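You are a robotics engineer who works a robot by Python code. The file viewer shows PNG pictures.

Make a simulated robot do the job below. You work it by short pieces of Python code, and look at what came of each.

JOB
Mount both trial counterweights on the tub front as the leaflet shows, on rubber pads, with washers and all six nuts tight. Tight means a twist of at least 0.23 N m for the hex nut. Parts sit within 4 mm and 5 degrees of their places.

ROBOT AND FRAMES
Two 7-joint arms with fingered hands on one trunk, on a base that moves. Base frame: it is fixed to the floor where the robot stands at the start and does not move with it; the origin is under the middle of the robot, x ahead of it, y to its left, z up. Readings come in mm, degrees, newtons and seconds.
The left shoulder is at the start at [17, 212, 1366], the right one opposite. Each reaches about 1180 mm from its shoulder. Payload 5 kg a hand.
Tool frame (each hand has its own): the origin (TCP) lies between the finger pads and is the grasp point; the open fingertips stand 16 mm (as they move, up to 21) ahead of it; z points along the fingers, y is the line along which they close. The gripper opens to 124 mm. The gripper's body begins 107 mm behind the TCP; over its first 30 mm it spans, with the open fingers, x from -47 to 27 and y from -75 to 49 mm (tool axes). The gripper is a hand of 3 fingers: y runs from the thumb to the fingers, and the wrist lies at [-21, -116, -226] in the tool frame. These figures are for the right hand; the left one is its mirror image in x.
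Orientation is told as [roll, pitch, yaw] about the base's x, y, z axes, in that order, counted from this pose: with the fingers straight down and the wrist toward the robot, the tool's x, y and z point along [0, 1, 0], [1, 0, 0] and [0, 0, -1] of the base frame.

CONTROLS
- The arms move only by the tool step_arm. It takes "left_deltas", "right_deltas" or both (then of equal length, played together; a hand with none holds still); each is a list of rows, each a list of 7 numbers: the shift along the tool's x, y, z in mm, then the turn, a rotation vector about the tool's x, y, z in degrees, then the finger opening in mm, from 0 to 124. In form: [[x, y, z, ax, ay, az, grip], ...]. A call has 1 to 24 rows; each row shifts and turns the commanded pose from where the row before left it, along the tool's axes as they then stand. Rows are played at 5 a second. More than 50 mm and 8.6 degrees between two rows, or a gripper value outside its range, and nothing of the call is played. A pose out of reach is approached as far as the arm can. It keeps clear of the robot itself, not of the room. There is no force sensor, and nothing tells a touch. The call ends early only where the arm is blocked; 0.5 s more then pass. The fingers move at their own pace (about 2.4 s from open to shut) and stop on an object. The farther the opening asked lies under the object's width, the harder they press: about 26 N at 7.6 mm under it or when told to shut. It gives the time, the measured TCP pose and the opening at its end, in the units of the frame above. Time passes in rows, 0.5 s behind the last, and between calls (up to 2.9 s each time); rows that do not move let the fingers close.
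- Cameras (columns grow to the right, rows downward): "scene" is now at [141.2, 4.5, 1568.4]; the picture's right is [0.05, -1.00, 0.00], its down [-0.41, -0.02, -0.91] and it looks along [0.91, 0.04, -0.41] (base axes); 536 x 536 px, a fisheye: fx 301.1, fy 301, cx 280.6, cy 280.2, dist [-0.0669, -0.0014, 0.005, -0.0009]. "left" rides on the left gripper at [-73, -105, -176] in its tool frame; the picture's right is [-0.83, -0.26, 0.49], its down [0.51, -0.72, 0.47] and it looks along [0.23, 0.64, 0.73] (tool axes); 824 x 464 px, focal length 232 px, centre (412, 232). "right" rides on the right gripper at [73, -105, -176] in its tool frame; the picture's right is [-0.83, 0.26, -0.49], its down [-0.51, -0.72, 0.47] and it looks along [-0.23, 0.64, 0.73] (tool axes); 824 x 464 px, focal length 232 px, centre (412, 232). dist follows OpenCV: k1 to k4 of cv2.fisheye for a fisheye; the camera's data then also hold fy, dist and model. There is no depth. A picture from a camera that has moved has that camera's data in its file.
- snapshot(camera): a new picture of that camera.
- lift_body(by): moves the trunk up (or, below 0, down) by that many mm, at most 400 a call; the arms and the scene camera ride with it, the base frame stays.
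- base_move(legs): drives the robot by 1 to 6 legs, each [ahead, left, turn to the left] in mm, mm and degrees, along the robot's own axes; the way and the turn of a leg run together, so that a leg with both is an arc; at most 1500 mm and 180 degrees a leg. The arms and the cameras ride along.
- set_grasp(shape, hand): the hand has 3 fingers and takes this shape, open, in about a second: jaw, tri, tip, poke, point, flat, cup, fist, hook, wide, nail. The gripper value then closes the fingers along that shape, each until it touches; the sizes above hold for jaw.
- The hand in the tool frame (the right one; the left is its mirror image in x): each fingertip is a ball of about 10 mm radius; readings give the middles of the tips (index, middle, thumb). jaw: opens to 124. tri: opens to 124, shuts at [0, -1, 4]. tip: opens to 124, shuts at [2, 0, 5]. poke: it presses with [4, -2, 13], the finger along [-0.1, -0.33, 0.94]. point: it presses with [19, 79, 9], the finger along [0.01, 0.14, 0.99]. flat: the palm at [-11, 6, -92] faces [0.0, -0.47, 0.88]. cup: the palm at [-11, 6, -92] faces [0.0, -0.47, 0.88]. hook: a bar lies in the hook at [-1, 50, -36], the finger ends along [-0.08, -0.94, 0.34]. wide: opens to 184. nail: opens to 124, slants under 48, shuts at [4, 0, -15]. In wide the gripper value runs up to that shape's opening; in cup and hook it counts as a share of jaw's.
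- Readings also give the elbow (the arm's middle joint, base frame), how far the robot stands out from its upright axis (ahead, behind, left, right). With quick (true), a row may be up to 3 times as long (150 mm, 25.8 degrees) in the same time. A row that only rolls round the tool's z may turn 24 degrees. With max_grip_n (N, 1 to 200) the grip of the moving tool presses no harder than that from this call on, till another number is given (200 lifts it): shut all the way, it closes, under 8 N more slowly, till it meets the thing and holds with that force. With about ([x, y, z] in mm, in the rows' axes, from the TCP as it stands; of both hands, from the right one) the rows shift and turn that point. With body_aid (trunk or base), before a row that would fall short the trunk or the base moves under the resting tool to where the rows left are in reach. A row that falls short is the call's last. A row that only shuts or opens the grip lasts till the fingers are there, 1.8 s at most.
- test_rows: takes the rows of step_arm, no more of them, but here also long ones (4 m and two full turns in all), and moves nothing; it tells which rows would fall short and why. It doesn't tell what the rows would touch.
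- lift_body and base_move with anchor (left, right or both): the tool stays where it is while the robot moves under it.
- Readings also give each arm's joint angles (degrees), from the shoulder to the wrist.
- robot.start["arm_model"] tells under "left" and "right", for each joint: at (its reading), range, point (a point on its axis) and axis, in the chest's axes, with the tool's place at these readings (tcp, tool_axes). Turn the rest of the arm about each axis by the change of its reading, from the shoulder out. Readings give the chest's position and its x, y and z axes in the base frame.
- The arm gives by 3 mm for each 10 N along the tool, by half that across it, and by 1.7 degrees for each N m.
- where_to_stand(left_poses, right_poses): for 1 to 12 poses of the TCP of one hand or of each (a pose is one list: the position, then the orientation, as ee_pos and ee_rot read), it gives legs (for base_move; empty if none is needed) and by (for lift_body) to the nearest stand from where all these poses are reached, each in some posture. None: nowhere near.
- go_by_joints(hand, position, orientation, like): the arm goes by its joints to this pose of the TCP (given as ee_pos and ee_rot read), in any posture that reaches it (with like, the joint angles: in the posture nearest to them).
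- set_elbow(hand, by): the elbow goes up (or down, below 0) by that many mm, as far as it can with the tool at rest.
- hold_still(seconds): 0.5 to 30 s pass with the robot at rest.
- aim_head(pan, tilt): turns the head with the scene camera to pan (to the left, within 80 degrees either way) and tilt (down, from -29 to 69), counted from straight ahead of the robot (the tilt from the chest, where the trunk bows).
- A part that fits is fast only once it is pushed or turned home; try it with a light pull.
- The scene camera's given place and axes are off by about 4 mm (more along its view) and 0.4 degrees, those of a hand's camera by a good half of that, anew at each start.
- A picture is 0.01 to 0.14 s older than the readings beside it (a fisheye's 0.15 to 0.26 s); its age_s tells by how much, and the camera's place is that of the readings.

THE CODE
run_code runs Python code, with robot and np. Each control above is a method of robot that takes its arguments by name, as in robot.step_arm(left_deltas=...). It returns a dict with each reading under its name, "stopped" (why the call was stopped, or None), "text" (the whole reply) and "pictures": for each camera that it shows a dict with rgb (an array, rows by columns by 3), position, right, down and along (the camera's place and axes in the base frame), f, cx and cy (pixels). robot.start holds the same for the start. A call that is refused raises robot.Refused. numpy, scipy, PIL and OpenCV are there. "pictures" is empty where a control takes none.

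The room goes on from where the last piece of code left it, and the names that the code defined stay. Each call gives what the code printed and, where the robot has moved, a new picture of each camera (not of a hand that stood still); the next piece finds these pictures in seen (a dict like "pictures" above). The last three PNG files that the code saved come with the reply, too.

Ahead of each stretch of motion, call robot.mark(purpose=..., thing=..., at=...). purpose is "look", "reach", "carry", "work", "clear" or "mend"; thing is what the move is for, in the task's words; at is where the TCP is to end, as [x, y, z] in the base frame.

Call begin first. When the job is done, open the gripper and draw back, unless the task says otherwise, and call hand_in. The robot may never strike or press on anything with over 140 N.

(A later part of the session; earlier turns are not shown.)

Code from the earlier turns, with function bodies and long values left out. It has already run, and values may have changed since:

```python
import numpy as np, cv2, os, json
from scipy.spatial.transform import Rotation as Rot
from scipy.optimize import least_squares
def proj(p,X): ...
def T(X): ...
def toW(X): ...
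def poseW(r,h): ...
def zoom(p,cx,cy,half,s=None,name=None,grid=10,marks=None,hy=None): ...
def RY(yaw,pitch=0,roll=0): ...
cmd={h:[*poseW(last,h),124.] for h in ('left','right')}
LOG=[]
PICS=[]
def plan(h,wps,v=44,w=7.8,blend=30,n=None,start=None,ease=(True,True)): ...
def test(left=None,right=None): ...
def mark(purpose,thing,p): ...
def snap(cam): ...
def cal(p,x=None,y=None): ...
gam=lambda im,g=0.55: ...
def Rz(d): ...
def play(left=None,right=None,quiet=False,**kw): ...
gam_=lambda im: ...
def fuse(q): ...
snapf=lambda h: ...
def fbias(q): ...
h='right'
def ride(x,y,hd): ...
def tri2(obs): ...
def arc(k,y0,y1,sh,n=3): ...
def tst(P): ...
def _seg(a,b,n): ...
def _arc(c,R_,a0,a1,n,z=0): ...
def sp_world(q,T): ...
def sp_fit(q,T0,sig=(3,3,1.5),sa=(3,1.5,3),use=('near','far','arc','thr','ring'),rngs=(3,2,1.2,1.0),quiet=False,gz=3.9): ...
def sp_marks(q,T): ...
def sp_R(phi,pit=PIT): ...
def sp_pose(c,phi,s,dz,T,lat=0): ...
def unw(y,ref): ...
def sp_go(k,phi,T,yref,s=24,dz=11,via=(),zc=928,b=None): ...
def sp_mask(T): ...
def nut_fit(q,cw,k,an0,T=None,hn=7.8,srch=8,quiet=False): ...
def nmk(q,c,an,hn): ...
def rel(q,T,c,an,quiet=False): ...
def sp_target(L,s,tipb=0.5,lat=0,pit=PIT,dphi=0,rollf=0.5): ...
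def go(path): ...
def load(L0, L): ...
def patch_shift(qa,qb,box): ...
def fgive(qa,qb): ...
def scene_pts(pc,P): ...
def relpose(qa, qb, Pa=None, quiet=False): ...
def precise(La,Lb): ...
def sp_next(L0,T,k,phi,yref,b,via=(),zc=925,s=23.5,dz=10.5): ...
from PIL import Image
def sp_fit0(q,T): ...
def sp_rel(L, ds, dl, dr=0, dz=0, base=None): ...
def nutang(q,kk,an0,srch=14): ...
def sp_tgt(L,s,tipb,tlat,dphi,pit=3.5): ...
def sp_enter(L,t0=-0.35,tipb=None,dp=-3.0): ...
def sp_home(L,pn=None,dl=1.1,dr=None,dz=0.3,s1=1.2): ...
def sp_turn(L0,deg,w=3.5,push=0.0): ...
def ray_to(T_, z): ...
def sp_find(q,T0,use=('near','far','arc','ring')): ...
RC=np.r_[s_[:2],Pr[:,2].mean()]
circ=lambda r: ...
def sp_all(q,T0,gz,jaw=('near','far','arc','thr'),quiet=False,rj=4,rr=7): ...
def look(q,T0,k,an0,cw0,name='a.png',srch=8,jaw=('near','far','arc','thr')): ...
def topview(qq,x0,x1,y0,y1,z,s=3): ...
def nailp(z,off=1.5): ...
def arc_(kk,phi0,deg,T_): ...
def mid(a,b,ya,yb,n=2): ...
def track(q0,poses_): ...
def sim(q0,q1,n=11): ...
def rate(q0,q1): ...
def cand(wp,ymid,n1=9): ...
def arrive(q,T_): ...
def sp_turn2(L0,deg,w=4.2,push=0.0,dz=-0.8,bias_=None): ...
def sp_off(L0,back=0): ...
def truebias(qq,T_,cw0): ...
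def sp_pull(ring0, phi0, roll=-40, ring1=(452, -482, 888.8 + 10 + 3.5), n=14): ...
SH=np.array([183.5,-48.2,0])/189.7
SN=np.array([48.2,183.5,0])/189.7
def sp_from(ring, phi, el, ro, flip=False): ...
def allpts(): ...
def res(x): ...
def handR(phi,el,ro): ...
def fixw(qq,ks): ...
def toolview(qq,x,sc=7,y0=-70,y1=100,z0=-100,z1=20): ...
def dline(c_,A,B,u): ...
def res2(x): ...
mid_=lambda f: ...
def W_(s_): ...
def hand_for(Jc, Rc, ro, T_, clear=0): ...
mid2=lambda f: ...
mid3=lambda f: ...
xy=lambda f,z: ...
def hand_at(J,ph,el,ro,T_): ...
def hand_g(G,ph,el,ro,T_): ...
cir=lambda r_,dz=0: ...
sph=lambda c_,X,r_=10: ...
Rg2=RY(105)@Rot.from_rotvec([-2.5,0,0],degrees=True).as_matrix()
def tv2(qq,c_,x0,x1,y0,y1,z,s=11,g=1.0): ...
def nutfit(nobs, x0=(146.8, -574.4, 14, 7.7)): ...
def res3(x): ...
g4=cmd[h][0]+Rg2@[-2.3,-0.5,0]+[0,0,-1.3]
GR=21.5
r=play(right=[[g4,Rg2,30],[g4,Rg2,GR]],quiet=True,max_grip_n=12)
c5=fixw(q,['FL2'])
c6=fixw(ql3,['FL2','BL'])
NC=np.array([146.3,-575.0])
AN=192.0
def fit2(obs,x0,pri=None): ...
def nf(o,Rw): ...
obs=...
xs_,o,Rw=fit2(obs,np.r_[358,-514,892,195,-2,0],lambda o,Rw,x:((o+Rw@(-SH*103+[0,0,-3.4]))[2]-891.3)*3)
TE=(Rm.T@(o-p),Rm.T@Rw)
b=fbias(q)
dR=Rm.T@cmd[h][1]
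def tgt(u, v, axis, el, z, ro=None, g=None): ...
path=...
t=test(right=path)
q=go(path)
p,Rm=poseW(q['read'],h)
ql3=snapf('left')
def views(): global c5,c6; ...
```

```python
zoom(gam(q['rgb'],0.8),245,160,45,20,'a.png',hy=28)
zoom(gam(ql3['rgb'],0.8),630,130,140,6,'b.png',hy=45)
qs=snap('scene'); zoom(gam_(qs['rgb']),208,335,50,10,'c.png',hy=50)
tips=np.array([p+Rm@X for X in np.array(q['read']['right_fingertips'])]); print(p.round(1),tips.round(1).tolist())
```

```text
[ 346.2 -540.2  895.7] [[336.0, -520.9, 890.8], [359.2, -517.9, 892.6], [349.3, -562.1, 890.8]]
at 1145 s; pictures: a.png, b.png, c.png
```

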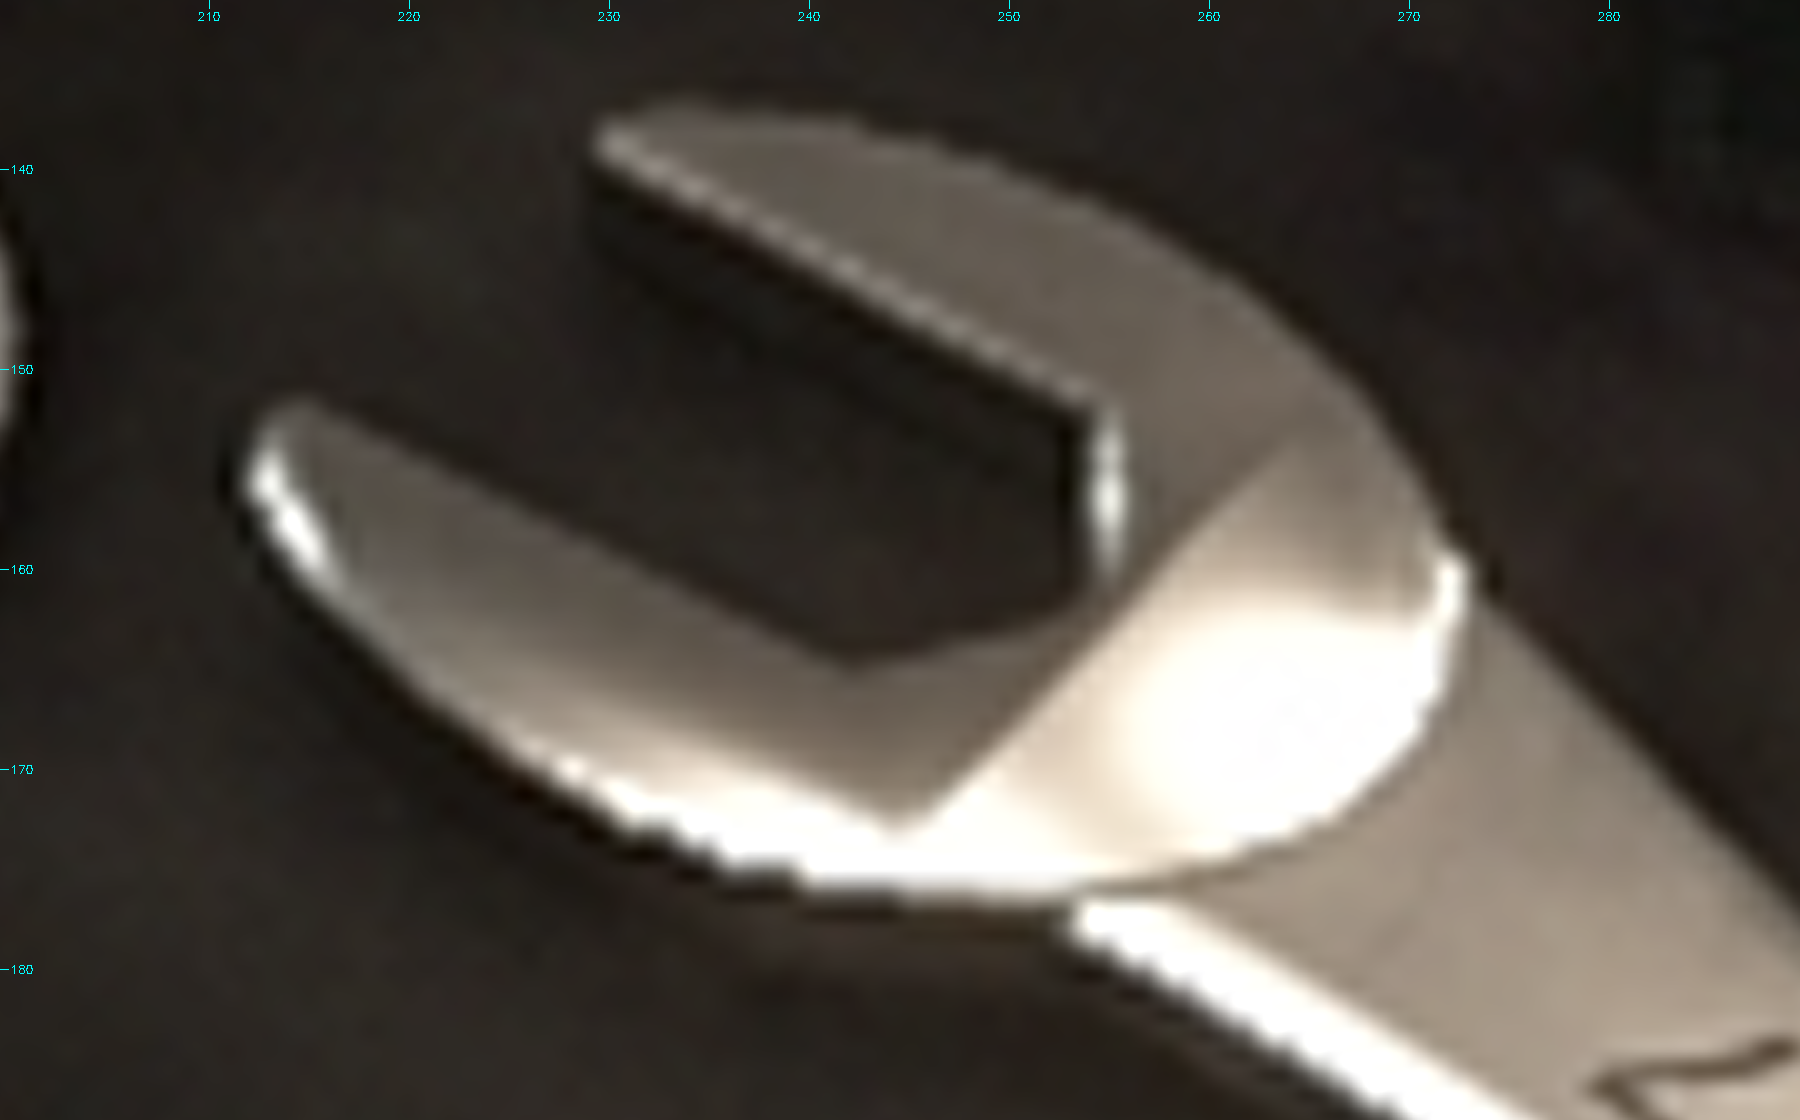

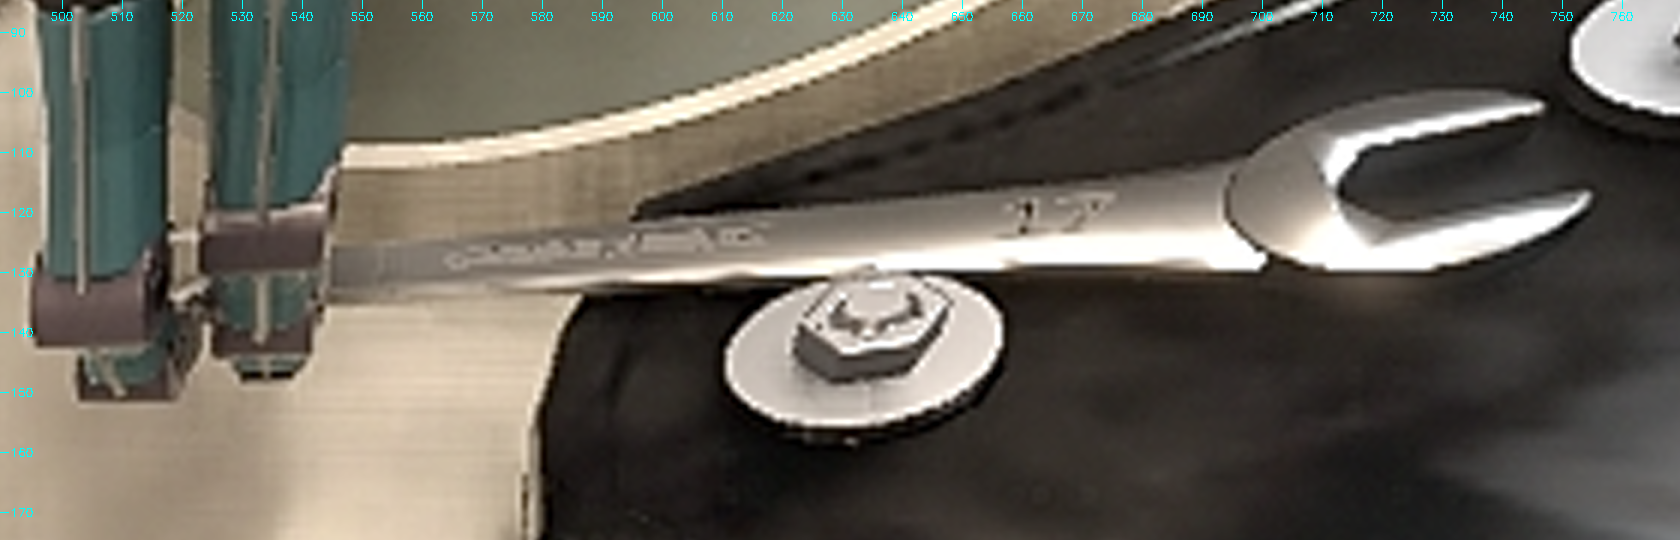

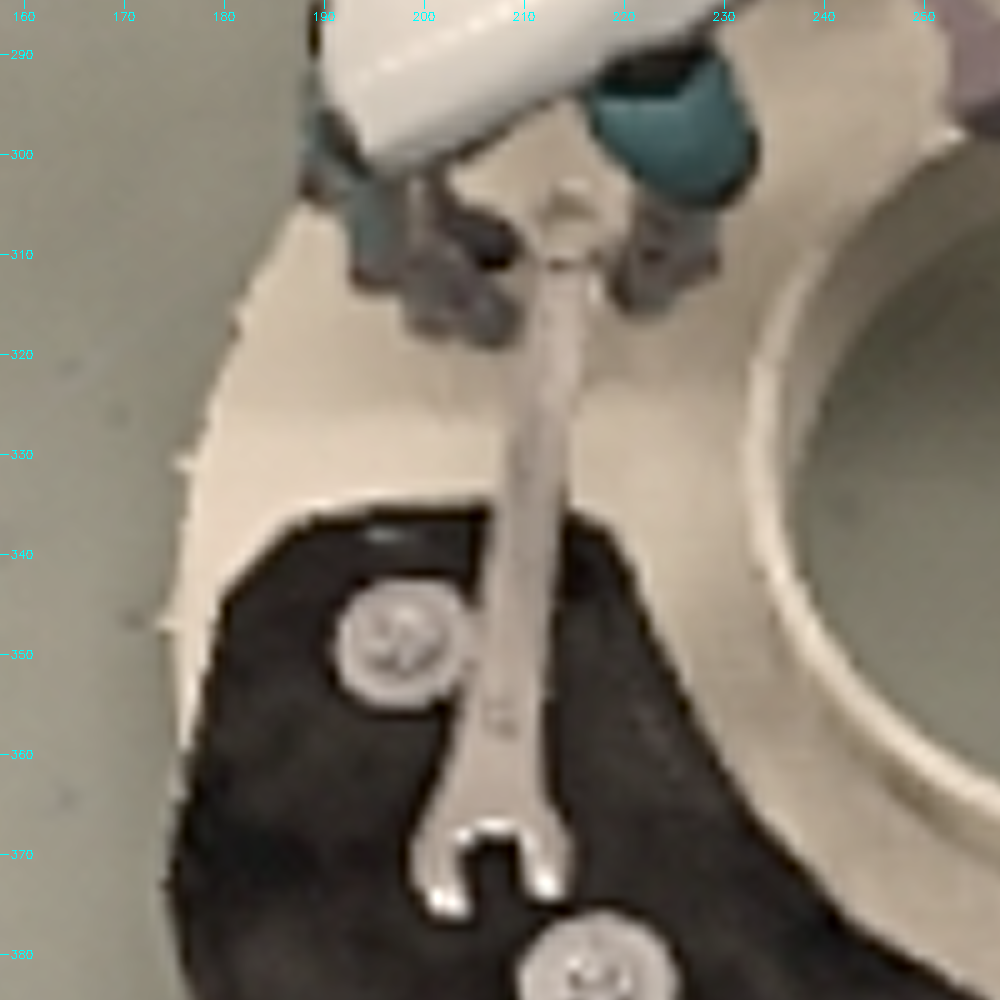

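```python
for l in LOG:
    if 'right_fingertips' in l and (848<l['t']<872 or 925<l['t']<950 or 998<l['t']<1012 or 1030<l['t']<1043 or 1074<l['t']<1108) and l.get('right_shape')=='jaw':
        f=np.array(l['right_fingertips']); print(l['t'],l['right_grip_width'],f.tolist(),'dist',round((f[0,1]+f[1,1])/2-f[2,1],1),'z',round(toW(l['right_ee_pos'])[2],1))
seen_=set()
for l in LOG:
    for hh in ('left','right'):
        if l.get(hh+'_shape') in ('tri','tip','hook','poke','point') :
            key=(hh,l[hh+'_shape'],round(l[hh+'_grip_width']/12))
            if key not in seen_: seen_.add(key); print(hh,l['t'],l[hh+'_shape'],l[hh+'_grip_width'],l[hh+'_fingertips'])
```

```text
928.1 44.0 [[8.3, 31.4, 5.4], [-16.2, 31.3, 4.8], [-0.2, -32.8, 2.9]] dist 64.2 z 828.0
929.3 35.3 [[7.7, 26.0, 3.8], [-14.9, 27.0, 5.7], [-0.1, -26.0, 2.7]] dist 52.5 z 803.4
930.9 11.7 [[10.4, 12.5, 5.7], [-15.1, 15.4, 4.7], [-0.4, -17.8, 3.6]] dist 31.8 z 803.3
932.4 11.5 [[10.2, 13.8, 4.6], [-15.5, 14.4, 4.4], [-0.4, -17.8, 3.6]] dist 31.9 z 844.8
935.4 11.6 [[7.3, 13.8, 5.9], [-15.5, 14.4, 4.4], [-0.1, -16.7, 3.1]] dist 30.8 z 906.9
936.3 11.6 [[7.3, 13.8, 5.9], [-15.5, 14.4, 4.4], [-0.1, -16.7, 3.1]] dist 30.8 z 905.0
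937.6 11.6 [[7.3, 13.8, 5.9], [-15.5, 14.4, 4.4], [-0.1, -16.7, 3.1]] dist 30.8 z 904.6
938.7 11.6 [[7.3, 13.8, 5.9], [-15.5, 14.4, 4.4], [-0.3, -18.0, 2.6]] dist 32.1 z 903.1
939.7 11.5 [[7.3, 13.8, 5.9], [-15.5, 14.4, 4.4], [-0.3, -18.0, 2.6]] dist 32.1 z 907.3
941.3 11.6 [[7.3, 13.8, 5.9], [-15.5, 14.4, 4.4], [-0.3, -18.0, 2.6]] dist 32.1 z 904.8
942.5 11.6 [[7.3, 13.8, 5.9], [-15.5, 14.4, 4.4], [-0.3, -18.0, 2.6]] dist 32.1 z 913.1
945.6 11.4 [[6.6, 13.7, 4.6], [-14.3, 14.4, 4.8], [-0.3, -18.0, 2.6]] dist 32.0 z 910.9
946.5 11.4 [[6.6, 13.7, 4.6], [-14.3, 14.4, 4.8], [-0.3, -18.0, 2.6]] dist 32.0 z 905.3
947.6 11.3 [[6.6, 13.7, 4.6], [-14.9, 14.1, 5.3], [-0.1, -17.9, 3.7]] dist 31.8 z 904.8
948.5 11.3 [[6.6, 13.7, 4.6], [-14.3, 14.0, 5.0], [-0.1, -17.6, 2.3]] dist 31.4 z 905.2
949.7 11.2 [[7.9, 14.2, 4.9], [-15.5, 14.1, 5.3], [-0.2, -17.6, 2.7]] dist 31.8 z 904.8
1002.3 40.1 [[7.8, 28.7, 4.5], [-16.2, 29.1, 4.1], [0.1, -29.9, 3.1]] dist 58.8 z 832.2
1003.8 29.8 [[8.2, 22.9, 5.9], [-14.8, 24.5, 3.7], [-0.2, -24.4, 2.5]] dist 48.1 z 803.5
1004.5 22.3 [[8.8, 19.2, 3.8], [-15.9, 21.1, 4.3], [0.2, -19.1, 2.8]] dist 39.2 z 801.2
1005.2 12.3 [[8.9, 17.0, 5.1], [-15.4, 16.7, 5.2], [-0.4, -17.9, 3.9]] dist 34.8 z 802.1
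1006.4 13.8 [[9.0, 15.5, 4.4], [-14.7, 16.9, 5.0], [0.7, -15.4, 3.1]] dist 31.6 z 829.0
1008.1 13.8 [[9.0, 15.5, 4.4], [-15.0, 16.0, 5.2], [0.7, -15.4, 3.1]] dist 31.2 z 994.8
1032.7 13.2 [[8.2, 14.7, 4.1], [-15.5, 16.2, 4.9], [0.5, -16.6, 2.8]] dist 32.0 z 916.8
1033.8 13.2 [[8.2, 14.7, 4.1], [-15.5, 16.2, 4.9], [0.5, -16.6, 2.8]] dist 32.0 z 912.9
1035.3 12.9 [[8.2, 14.7, 4.1], [-15.5, 16.2, 4.9], [-0.5, -16.4, 2.9]] dist 31.8 z 911.0
1036.6 12.9 [[8.2, 14.7, 4.1], [-15.5, 16.2, 4.9], [0.3, -16.8, 2.9]] dist 32.2 z 912.8
1041.1 12.9 [[8.2, 14.7, 4.1], [-15.5, 16.2, 4.9], [-0.4, -15.4, 2.9]] dist 30.8 z 910.2
1041.8 12.6 [[8.2, 14.7, 4.1], [-16.0, 15.2, 6.2], [1.2, -17.7, 3.2]] dist 32.6 z 911.0
1042.9 13.5 [[8.2, 14.7, 4.1], [-16.4, 15.1, 3.8], [1.2, -17.7, 3.2]] dist 32.6 z 917.3
1075.0 27.7 [[9.0, 22.1, 5.0], [-14.4, 22.7, 5.1], [0.0, -22.9, 2.9]] dist 45.3 z 860.8
1076.3 2.7 [[8.9, 10.0, 5.3], [-16.0, 9.7, 6.0], [0.1, -16.9, 3.7]] dist 26.8 z 861.6
1077.6 24.3 [[8.9, 21.3, 4.5], [-16.5, 22.3, 5.8], [0.0, -23.1, 2.9]] dist 44.9 z 858.4
1079.3 9.6 [[8.3, 9.0, 2.2], [-15.9, 13.5, 3.8], [0.9, -5.2, 0.5]] dist 16.4 z 854.6
1080.8 5.9 [[8.5, 8.3, 4.1], [-15.4, 12.1, 3.3], [1.7, -5.5, 1.3]] dist 15.7 z 912.7
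1083.1 4.8 [[9.2, 7.7, 4.4], [-15.7, 10.9, 4.1], [0.8, -7.0, 1.5]] dist 16.3 z 912.0
1086.6 42.8 [[8.3, 30.8, 5.0], [-16.0, 31.3, 4.5], [-1.3, -32.6, 3.2]] dist 63.6 z 898.7
1088.5 36.7 [[9.1, 28.4, 4.8], [-16.0, 28.2, 4.4], [0.1, -28.1, 3.4]] dist 56.4 z 896.2
1090.6 0.0 [[9.6, 6.6, 4.8], [-16.1, 9.0, 5.6], [0.5, -10.1, 4.4]] dist 17.9 z 907.3
1092.3 28.5 [[8.0, 23.4, 4.2], [-15.5, 24.2, 3.9], [0.2, -25.8, 3.0]] dist 49.6 z 904.6
1095.9 30.2 [[9.1, 24.5, 4.6], [-15.5, 24.2, 3.9], [0.2, -25.4, 3.7]] dist 49.8 z 895.0
1096.7 26.1 [[8.0, 21.2, 4.6], [-15.2, 22.2, 3.7], [-0.1, -21.8, 2.5]] dist 43.5 z 892.6
1097.8 3.5 [[8.0, 14.5, 5.8], [-14.8, 14.7, 6.2], [-0.3, -17.4, 5.0]] dist 32.0 z 896.6
1098.3 0.0 [[7.6, 7.4, 3.6], [-15.6, 10.0, 5.0], [0.7, -7.9, 2.7]] dist 16.6 z 906.7
1101.6 25.6 [[8.2, 20.9, 5.5], [-16.4, 22.1, 4.3], [-0.6, -21.7, 2.9]] dist 43.2 z 892.1
1102.5 25.6 [[9.1, 21.3, 5.3], [-13.8, 21.5, 3.2], [0.0, -23.0, 3.0]] dist 44.4 z 894.5
1104.0 13.9 [[8.4, 11.6, 3.6], [-15.8, 13.3, 3.5], [1.3, -11.1, 1.2]] dist 23.5 z 902.8
1106.8 24.2 [[9.1, 21.7, 5.1], [-16.1, 20.4, 5.3], [0.2, -22.6, 3.5]] dist 43.6 z 892.7
1107.5 24.2 [[9.1, 21.7, 5.1], [-16.1, 20.4, 5.3], [0.2, -22.6, 3.5]] dist 43.6 z 890.9
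left 210.8 hook 40.0 [[-11.8, 43.6, -17.8], [15.3, 50.0, -8.8], [-62.5, 58.6, -50.9]]
at 1145 s; pictures: none, as the robot has not moved
```

```python
obs=[(c6,[12.9,-8.8,0],(755,116.8)),(c6,[12.9,8.8,0],(747,102.3)),(c5,[-4.9,8.8,0],(242,165)),(c5,[-4.9,-8.8,0],(254,152.5)),(c5,[12.9,8.8,0],(214,151.7)),(c5,[12.9,-8.8,0],(229.7,139.3))]
def pri(o,Rw,x):
    def L(sg,z,a=100,b=170): return o+Rw@(-SH*a+SN*sg*W_(a)+[0,0,z]),o+Rw@(-SH*b+SN*sg*W_(b)+[0,0,z])
    return [(o[2]-895.7)*3,(x[4]+0.55)*5,x[5]*3,dline(c5,*L(-1,-1.5),(390,258.7)),dline(c5,*L(1,-5),(390,278.3)),dline(c6,*L(-1,-5),(560,134.5)),dline(c6,*L(1,-1.5),(560,124.5))]
xs_,o,Rw=fit2(obs,np.r_[366,-540,895,181,-0.5,0],pri)
P_=o+allpts()@Rw.T; SPW=(o.copy(),Rw.copy())
E_=np.array([o+Rw@(-SH*a+SN*sg*W_(a)+[0,0,z]) for a in np.arange(70,171,10) for sg,z in ((-1,-1.5),(1,-5))])
zoom(gam(q['rgb'],0.9),365,245,70,13,'a.png',hy=55,marks=proj(c5,E_))
for a in (0,86,95,113,122,137,190): print(a,(o+Rw@(-SH*a+[0,0,-3.4])).round(1),round(W_(a),1))
```

```text
[ 366.9 -538.9  894.8  182.2   -0.6    0. ] rms 0.74 jaw [ 177.3 -546.   895.2] ring in tool [-20.1  -1.8   7.1]
axis 196.9; origin u -36.3 v 21.9 z -3.6; far tip u -22.7 v 29.6 z -3.4; near tip u -24.2 v 12.0 z -3.5
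0 [ 177.3 -546.   891.8] 11.0
86 [ 263.2 -542.8  891. ] 8.4
95 [ 272.2 -542.4  890.9] 8.1
113 [ 290.2 -541.8  890.7] 7.5
122 [ 299.2 -541.4  890.6] 7.2
137 [ 314.2 -540.9  890.4] 6.8
190 [ 367.2 -538.8  889.9] 5.1
at 1145 s; pictures: a.png
```

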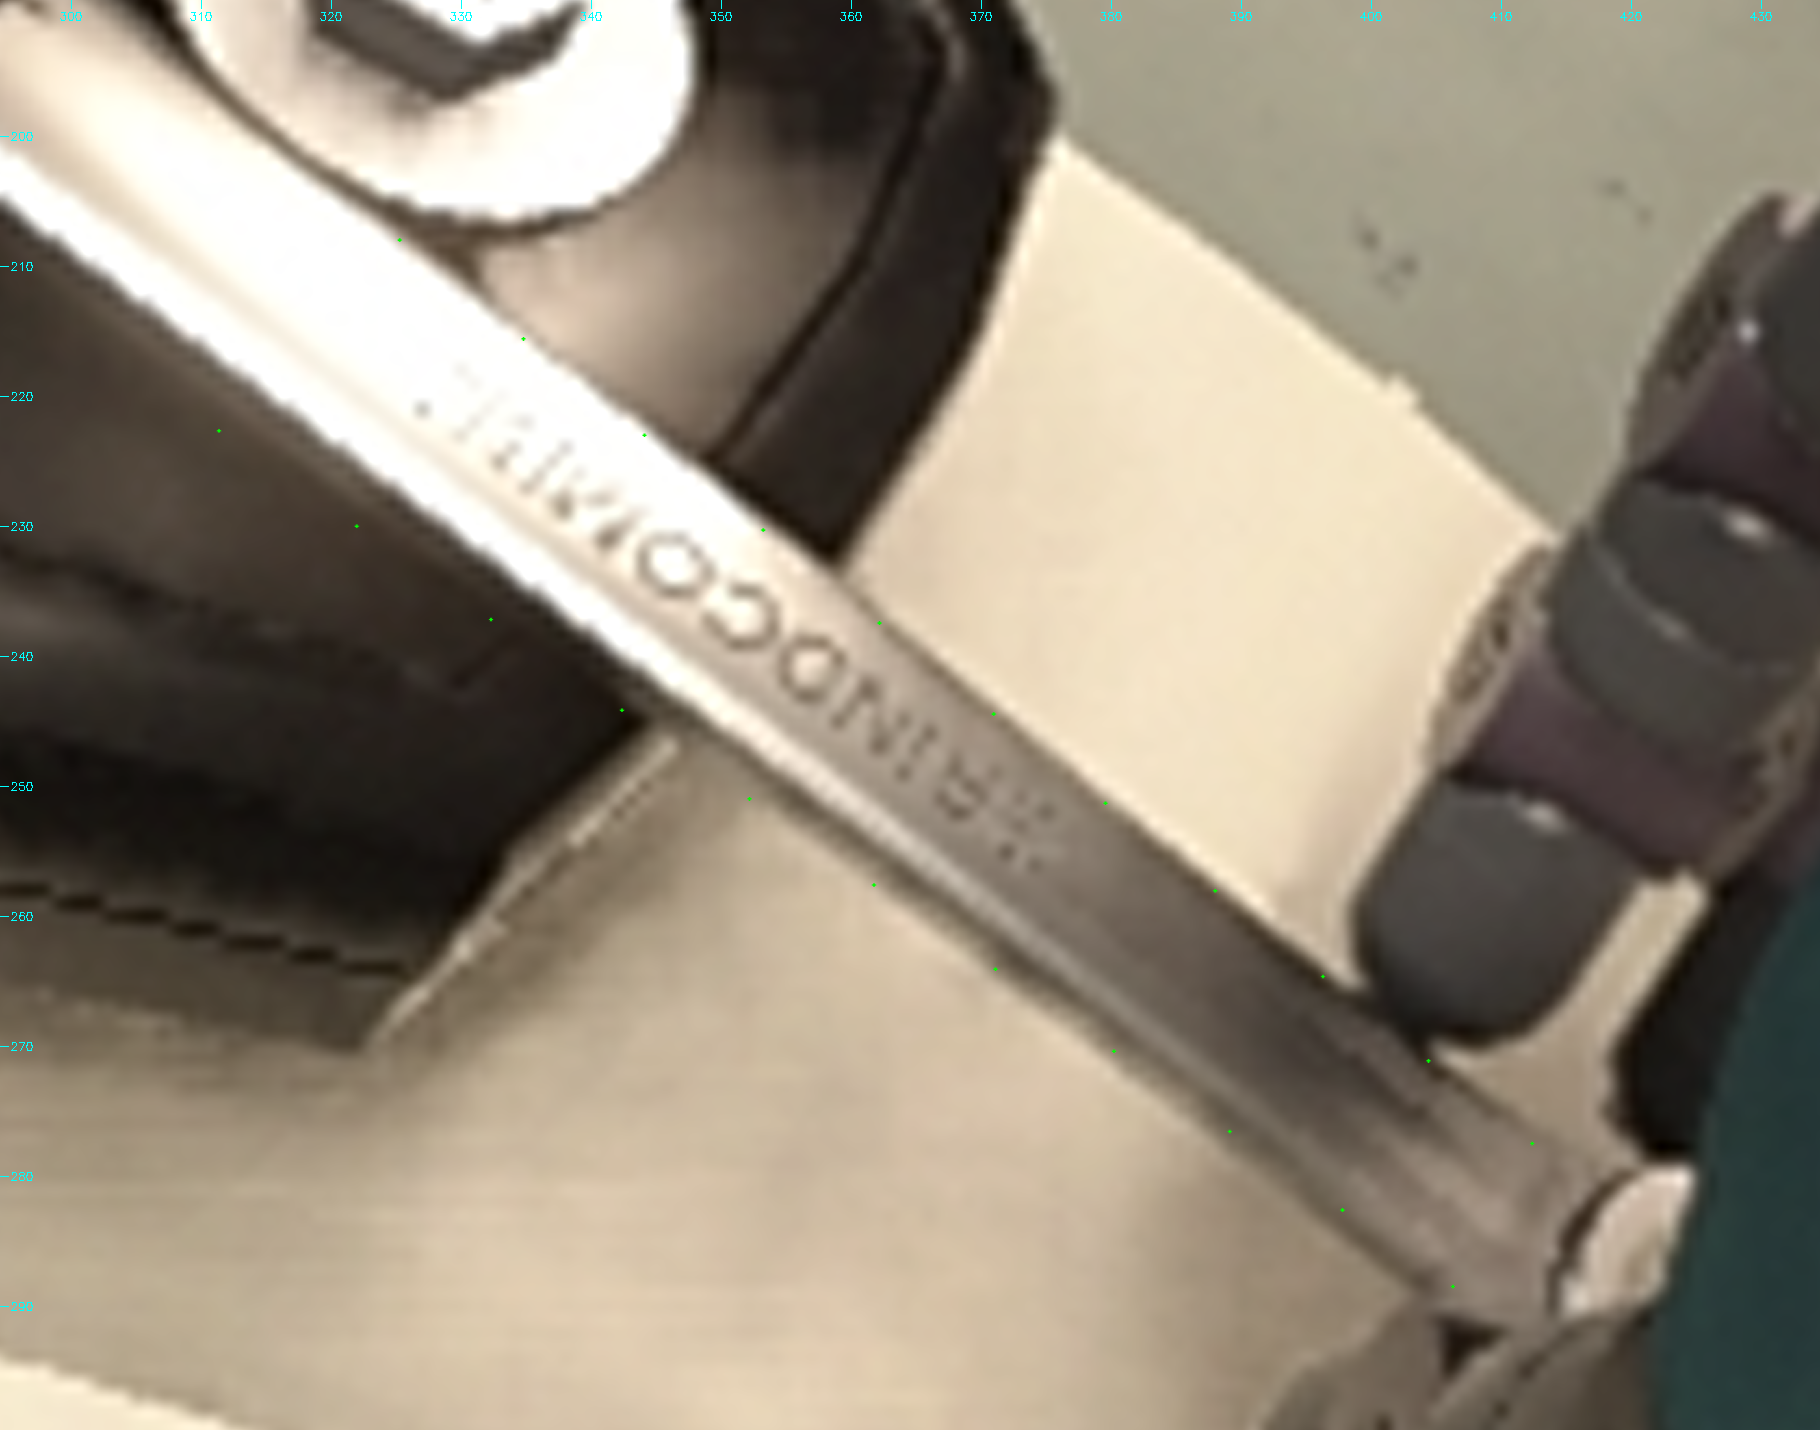

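```python
Rg=RY(92.4)@Rot.from_rotvec([-1.5,0,0],degrees=True).as_matrix(); GW=np.array([300.5,-540.9,890.8]); g2=GW-Rg@[0,-0.8,-0.8]-np.array([0.9,-1.0,0.5]); print(g2)
mark('mend','spanner',g2)
P=plan(h,[(cmd[h][0]+[-8,-0.3,-1.5],RY(96)@Rot.from_rotvec([-2,1,0],degrees=True).as_matrix(),27),(g2,Rg,27)],n=5,blend=8); P=[[x[0],x[1],26] for x in P]
q=go(P); p,Rm=poseW(q['read'],h); ql3=snapf('left'); c5=fixw(q,['FL2','FL1']); c6=fixw(ql3,['FL2','FL1'])
tips=np.array([p+Rm@X for X in np.array(q['read']['right_fingertips'])]); print(p.round(1),tips.round(1).tolist(),'shaft in tool',(Rm.T@(GW-p)).round(1))
zoom(gam(q['rgb'],0.9),395,265,50,18,'a.png',hy=38,marks=np.vstack([proj(c5,E_)]+[sph(c5,X,9) for X in tips]))
zoom(gam(ql3['rgb'],0.8),630,130,140,6,'b.png',hy=45,marks=proj(c6,P_))
```

```text
[ 299.6 -539.1  889.5]
t 1146.6 yaw 92.4 g 24.1 [[8.0, 21.8, 5.3], [-16.7, 22.5, 4.3], [-0.4, -24.1, 3.8]] bias [ 2.4 -1.   0.3] dyaw -0.2
right FL2 [ 0.1 -0.3 -0. ]
right FL1 [ 0.8 -0.3 -0. ]
[-0.2 -0.3  0.8 -0.   0.1 -0.1]
left FL2 [ 2.1  2.9 -0. ]
left FL1 [ 3.   3.2 -0. ]
[-1.  -0.5  1.1 -0.1  0.1 -0.2]
[ 302.  -540.   889.8] [[293.2, -518.4, 885.1], [317.9, -516.8, 886.4], [303.4, -564.0, 885.2]] shaft in tool [ 1.5 -0.8 -1. ]
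at 1147 s; pictures: scene, right, a.png, b.png
```

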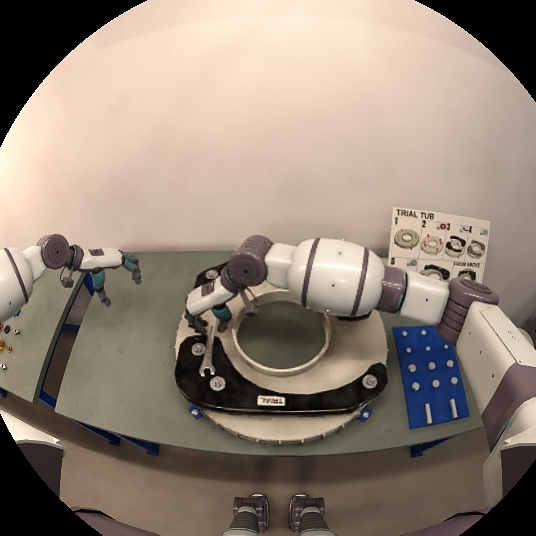

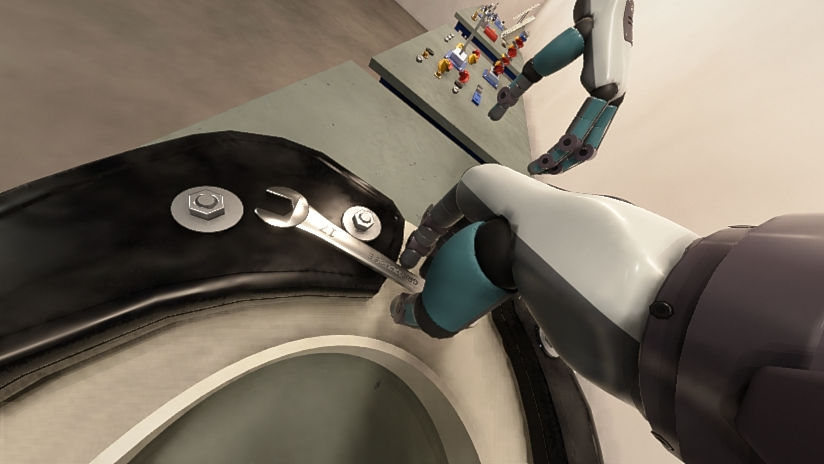

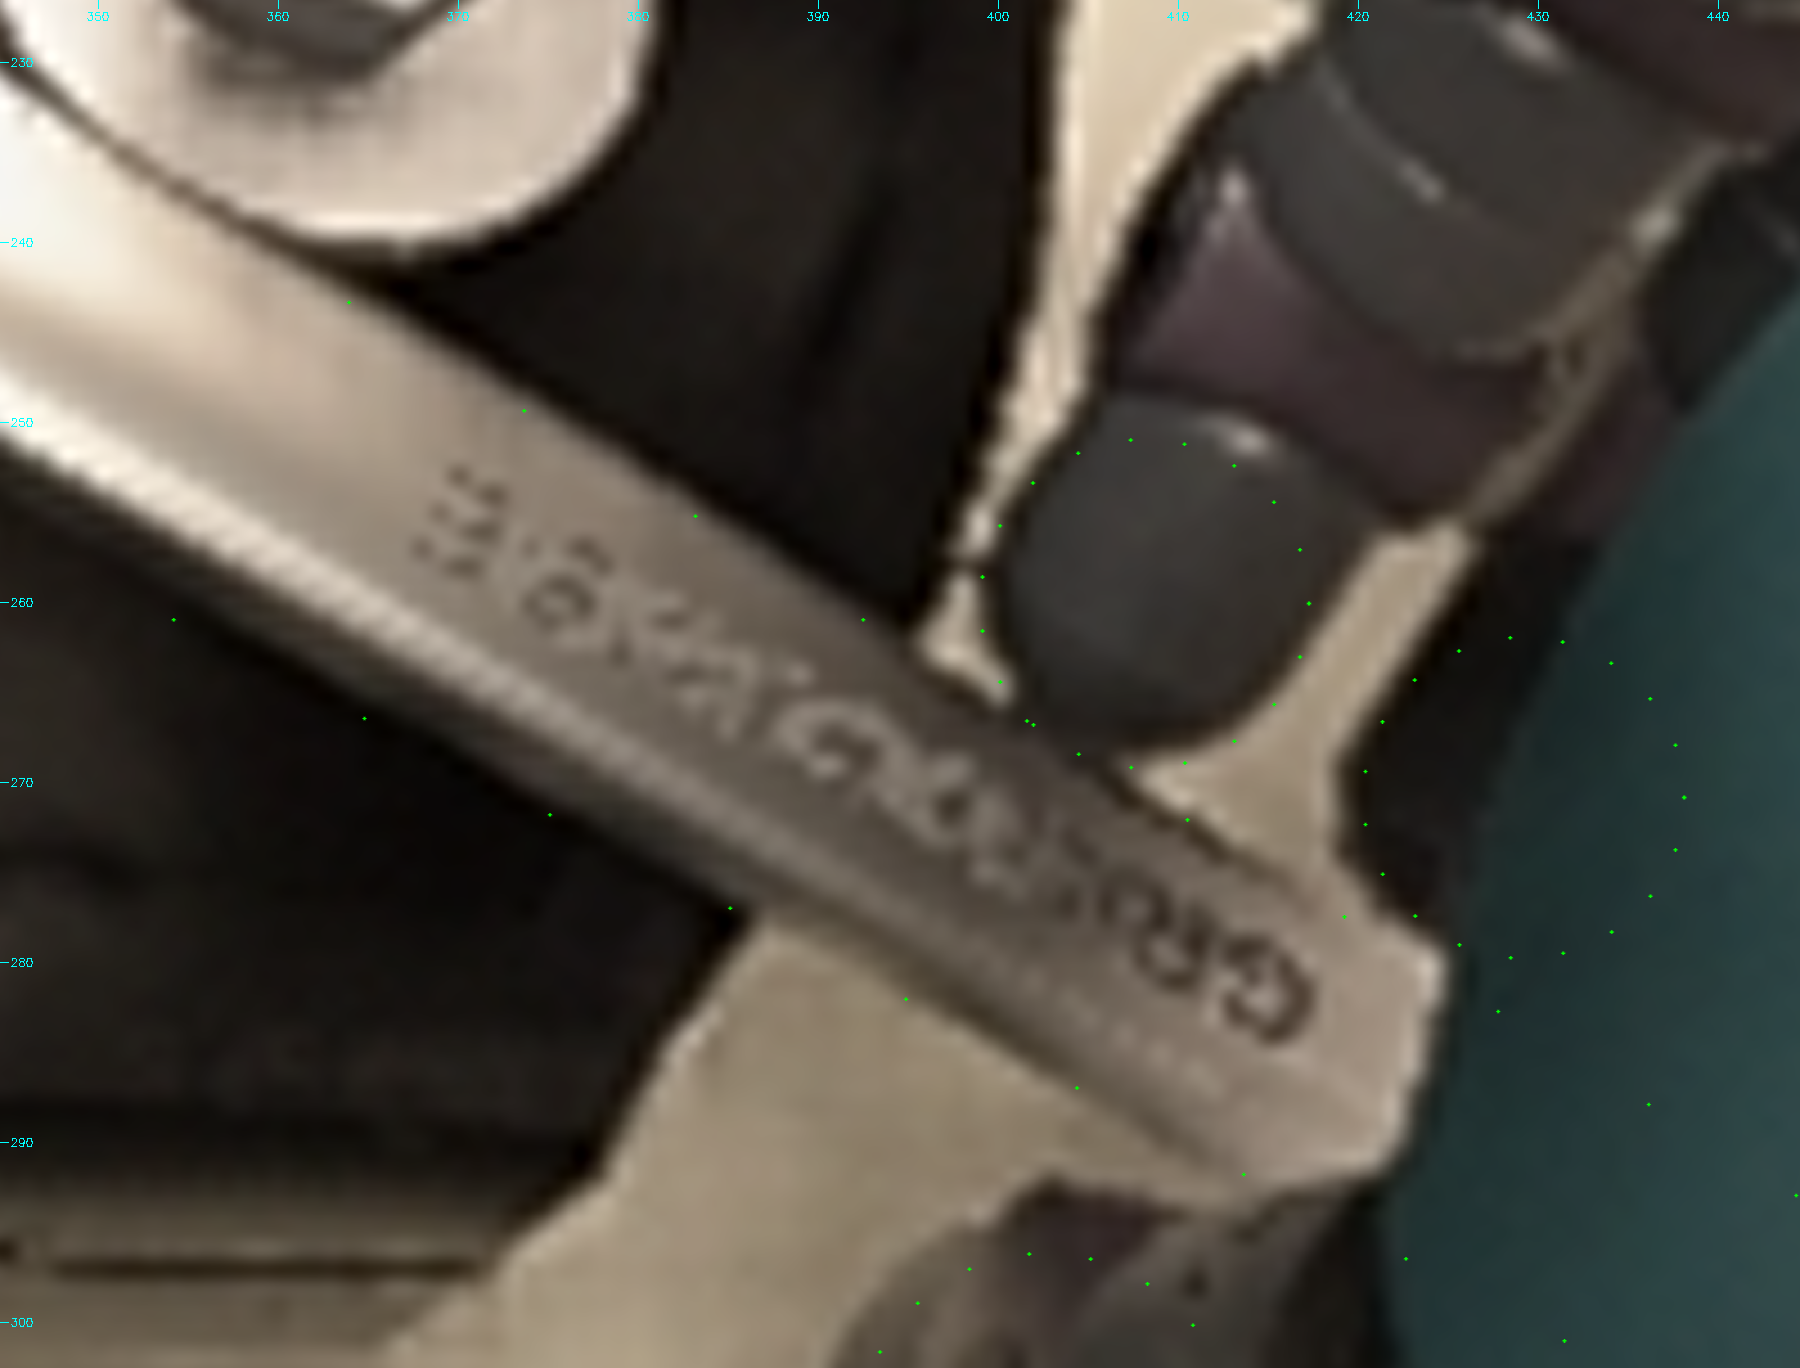

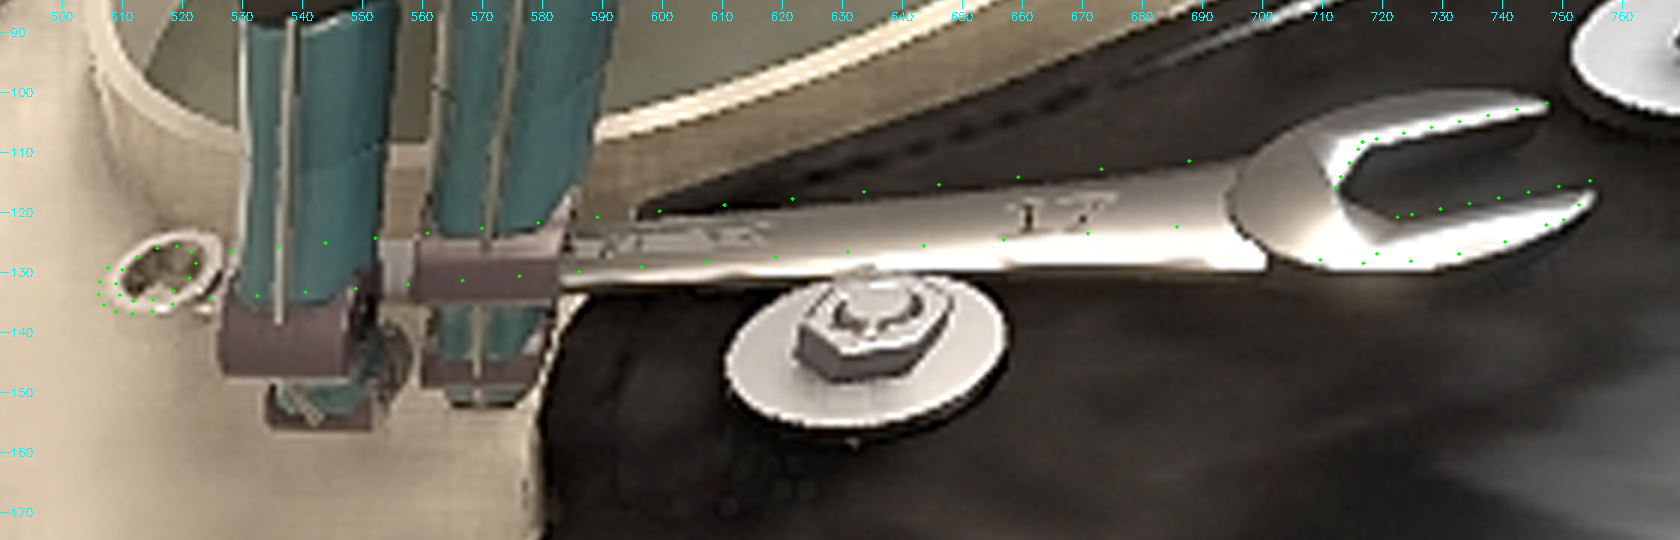

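```python
old=[x for x in PICS if x['cam']=='right' and (1004<x['read']['t']<1009 or 929<x['read']['t']<933)]; print([(x['read']['t'],x['read']['right_grip_width']) for x in old])
def toolmarks(qq,y,z,w=8.2,ang=-1.0):
    qq=fuse(qq) if 'cmd' not in qq else qq; pp,RR=poseW(qq['read'],h); c_=cal(qq)
    X=np.array([[x_,y+x_*np.tan(np.radians(ang))+sg*(w+0.031*x_),z+dz] for x_ in np.arange(-5,46,5) for sg,dz in ((1,-1.9),(-1,1.6))]); return proj(c_,pp+X@RR.T)
ims=[]
for t_ in (1005.2,1006.4,932.4):
    x=[y for y in old if abs(y['read']['t']-t_)<0.05][-1]; ims.append(zoom(gam(x['rgb'],0.8),395,272,42,14,hy=28,marks=toolmarks(x,-0.6,2.3)))
ims.append(zoom(gam(q['rgb'],0.8),395,272,42,14,hy=28,marks=toolmarks(q,-0.6,2.3)))
Image.fromarray(np.vstack(ims[:2])).save('a.png'); Image.fromarray(np.vstack(ims[2:])).save('b.png')
```

```text
[(929.3, 35.3), (930.9, 11.7), (932.4, 11.5), (1005.2, 12.3), (1006.4, 13.8)]
at 1147 s; pictures: a.png, b.png
```

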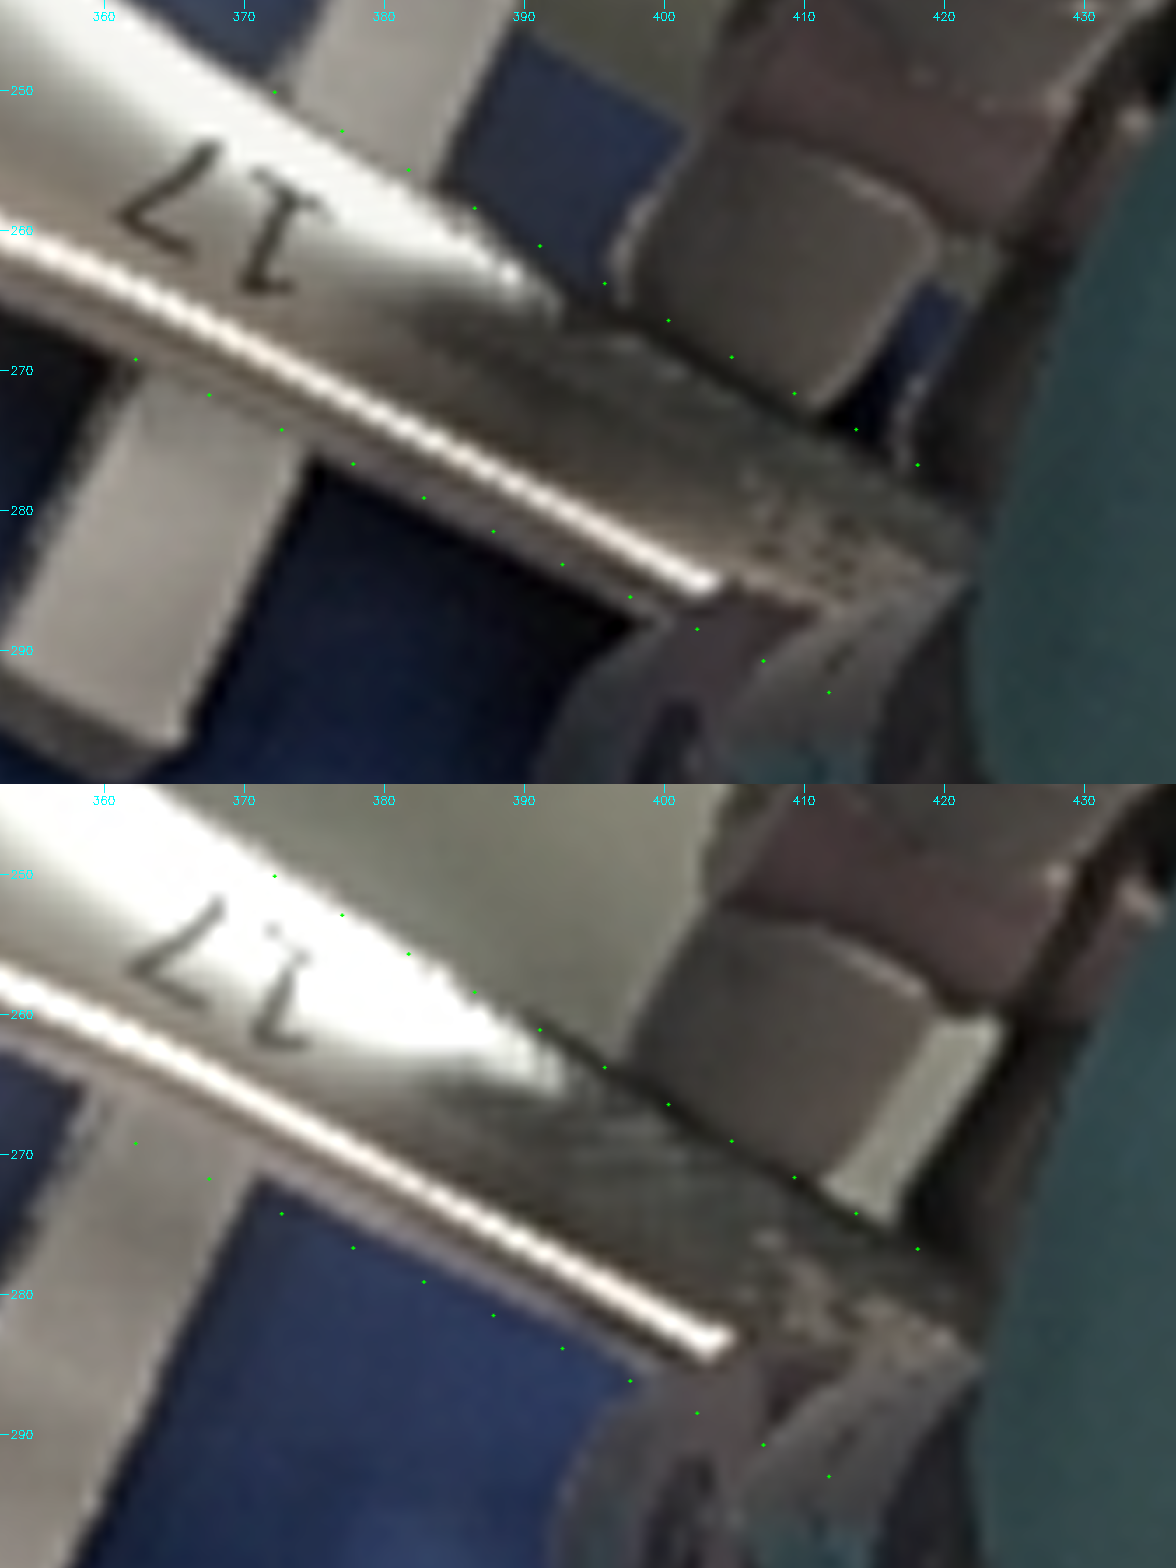

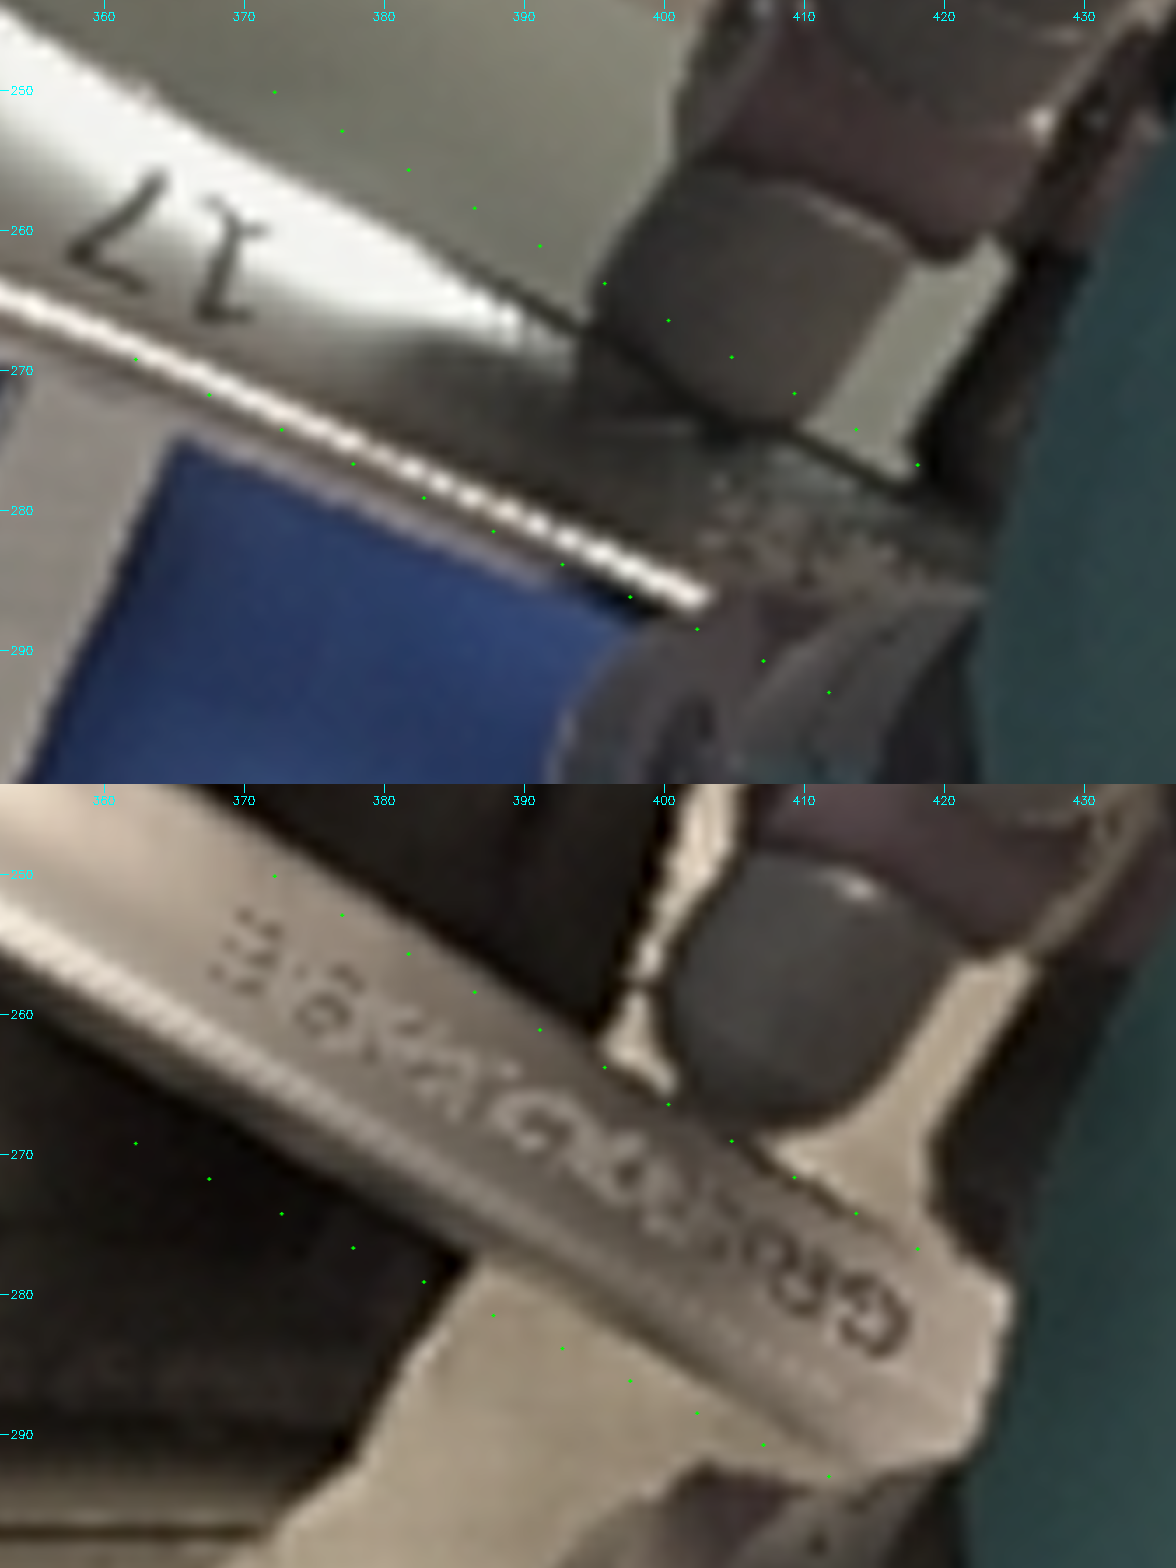

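```python
g2=cmd[h][0].copy(); GR=14
r=play(right=[[g2,Rg,GR]],quiet=True,max_grip_n=19); qb=q; q=snapf(h); p,Rm=poseW(r,h); print(r['t'],r['right_grip_width'],r['right_fingertips'],p.round(1),fbias(q)); ql3=snapf('left')
zoom(gam(q['rgb'],0.8),345,240,100,9,'a.png',hy=65,marks=proj(c5,P_))
zoom(gam(ql3['rgb'],0.8),630,130,140,6,'b.png',hy=45,marks=proj(c6,P_))
```

```text
1147.5 14.0 [[8.6, 16.6, 5.2], [-16.2, 17.6, 5.0], [-0.2, -19.0, 3.9]] [ 301.  -540.3  890.9] [ 1.4 -0.9  1.4]
at 1148 s; pictures: scene, right, a.png, b.png
```

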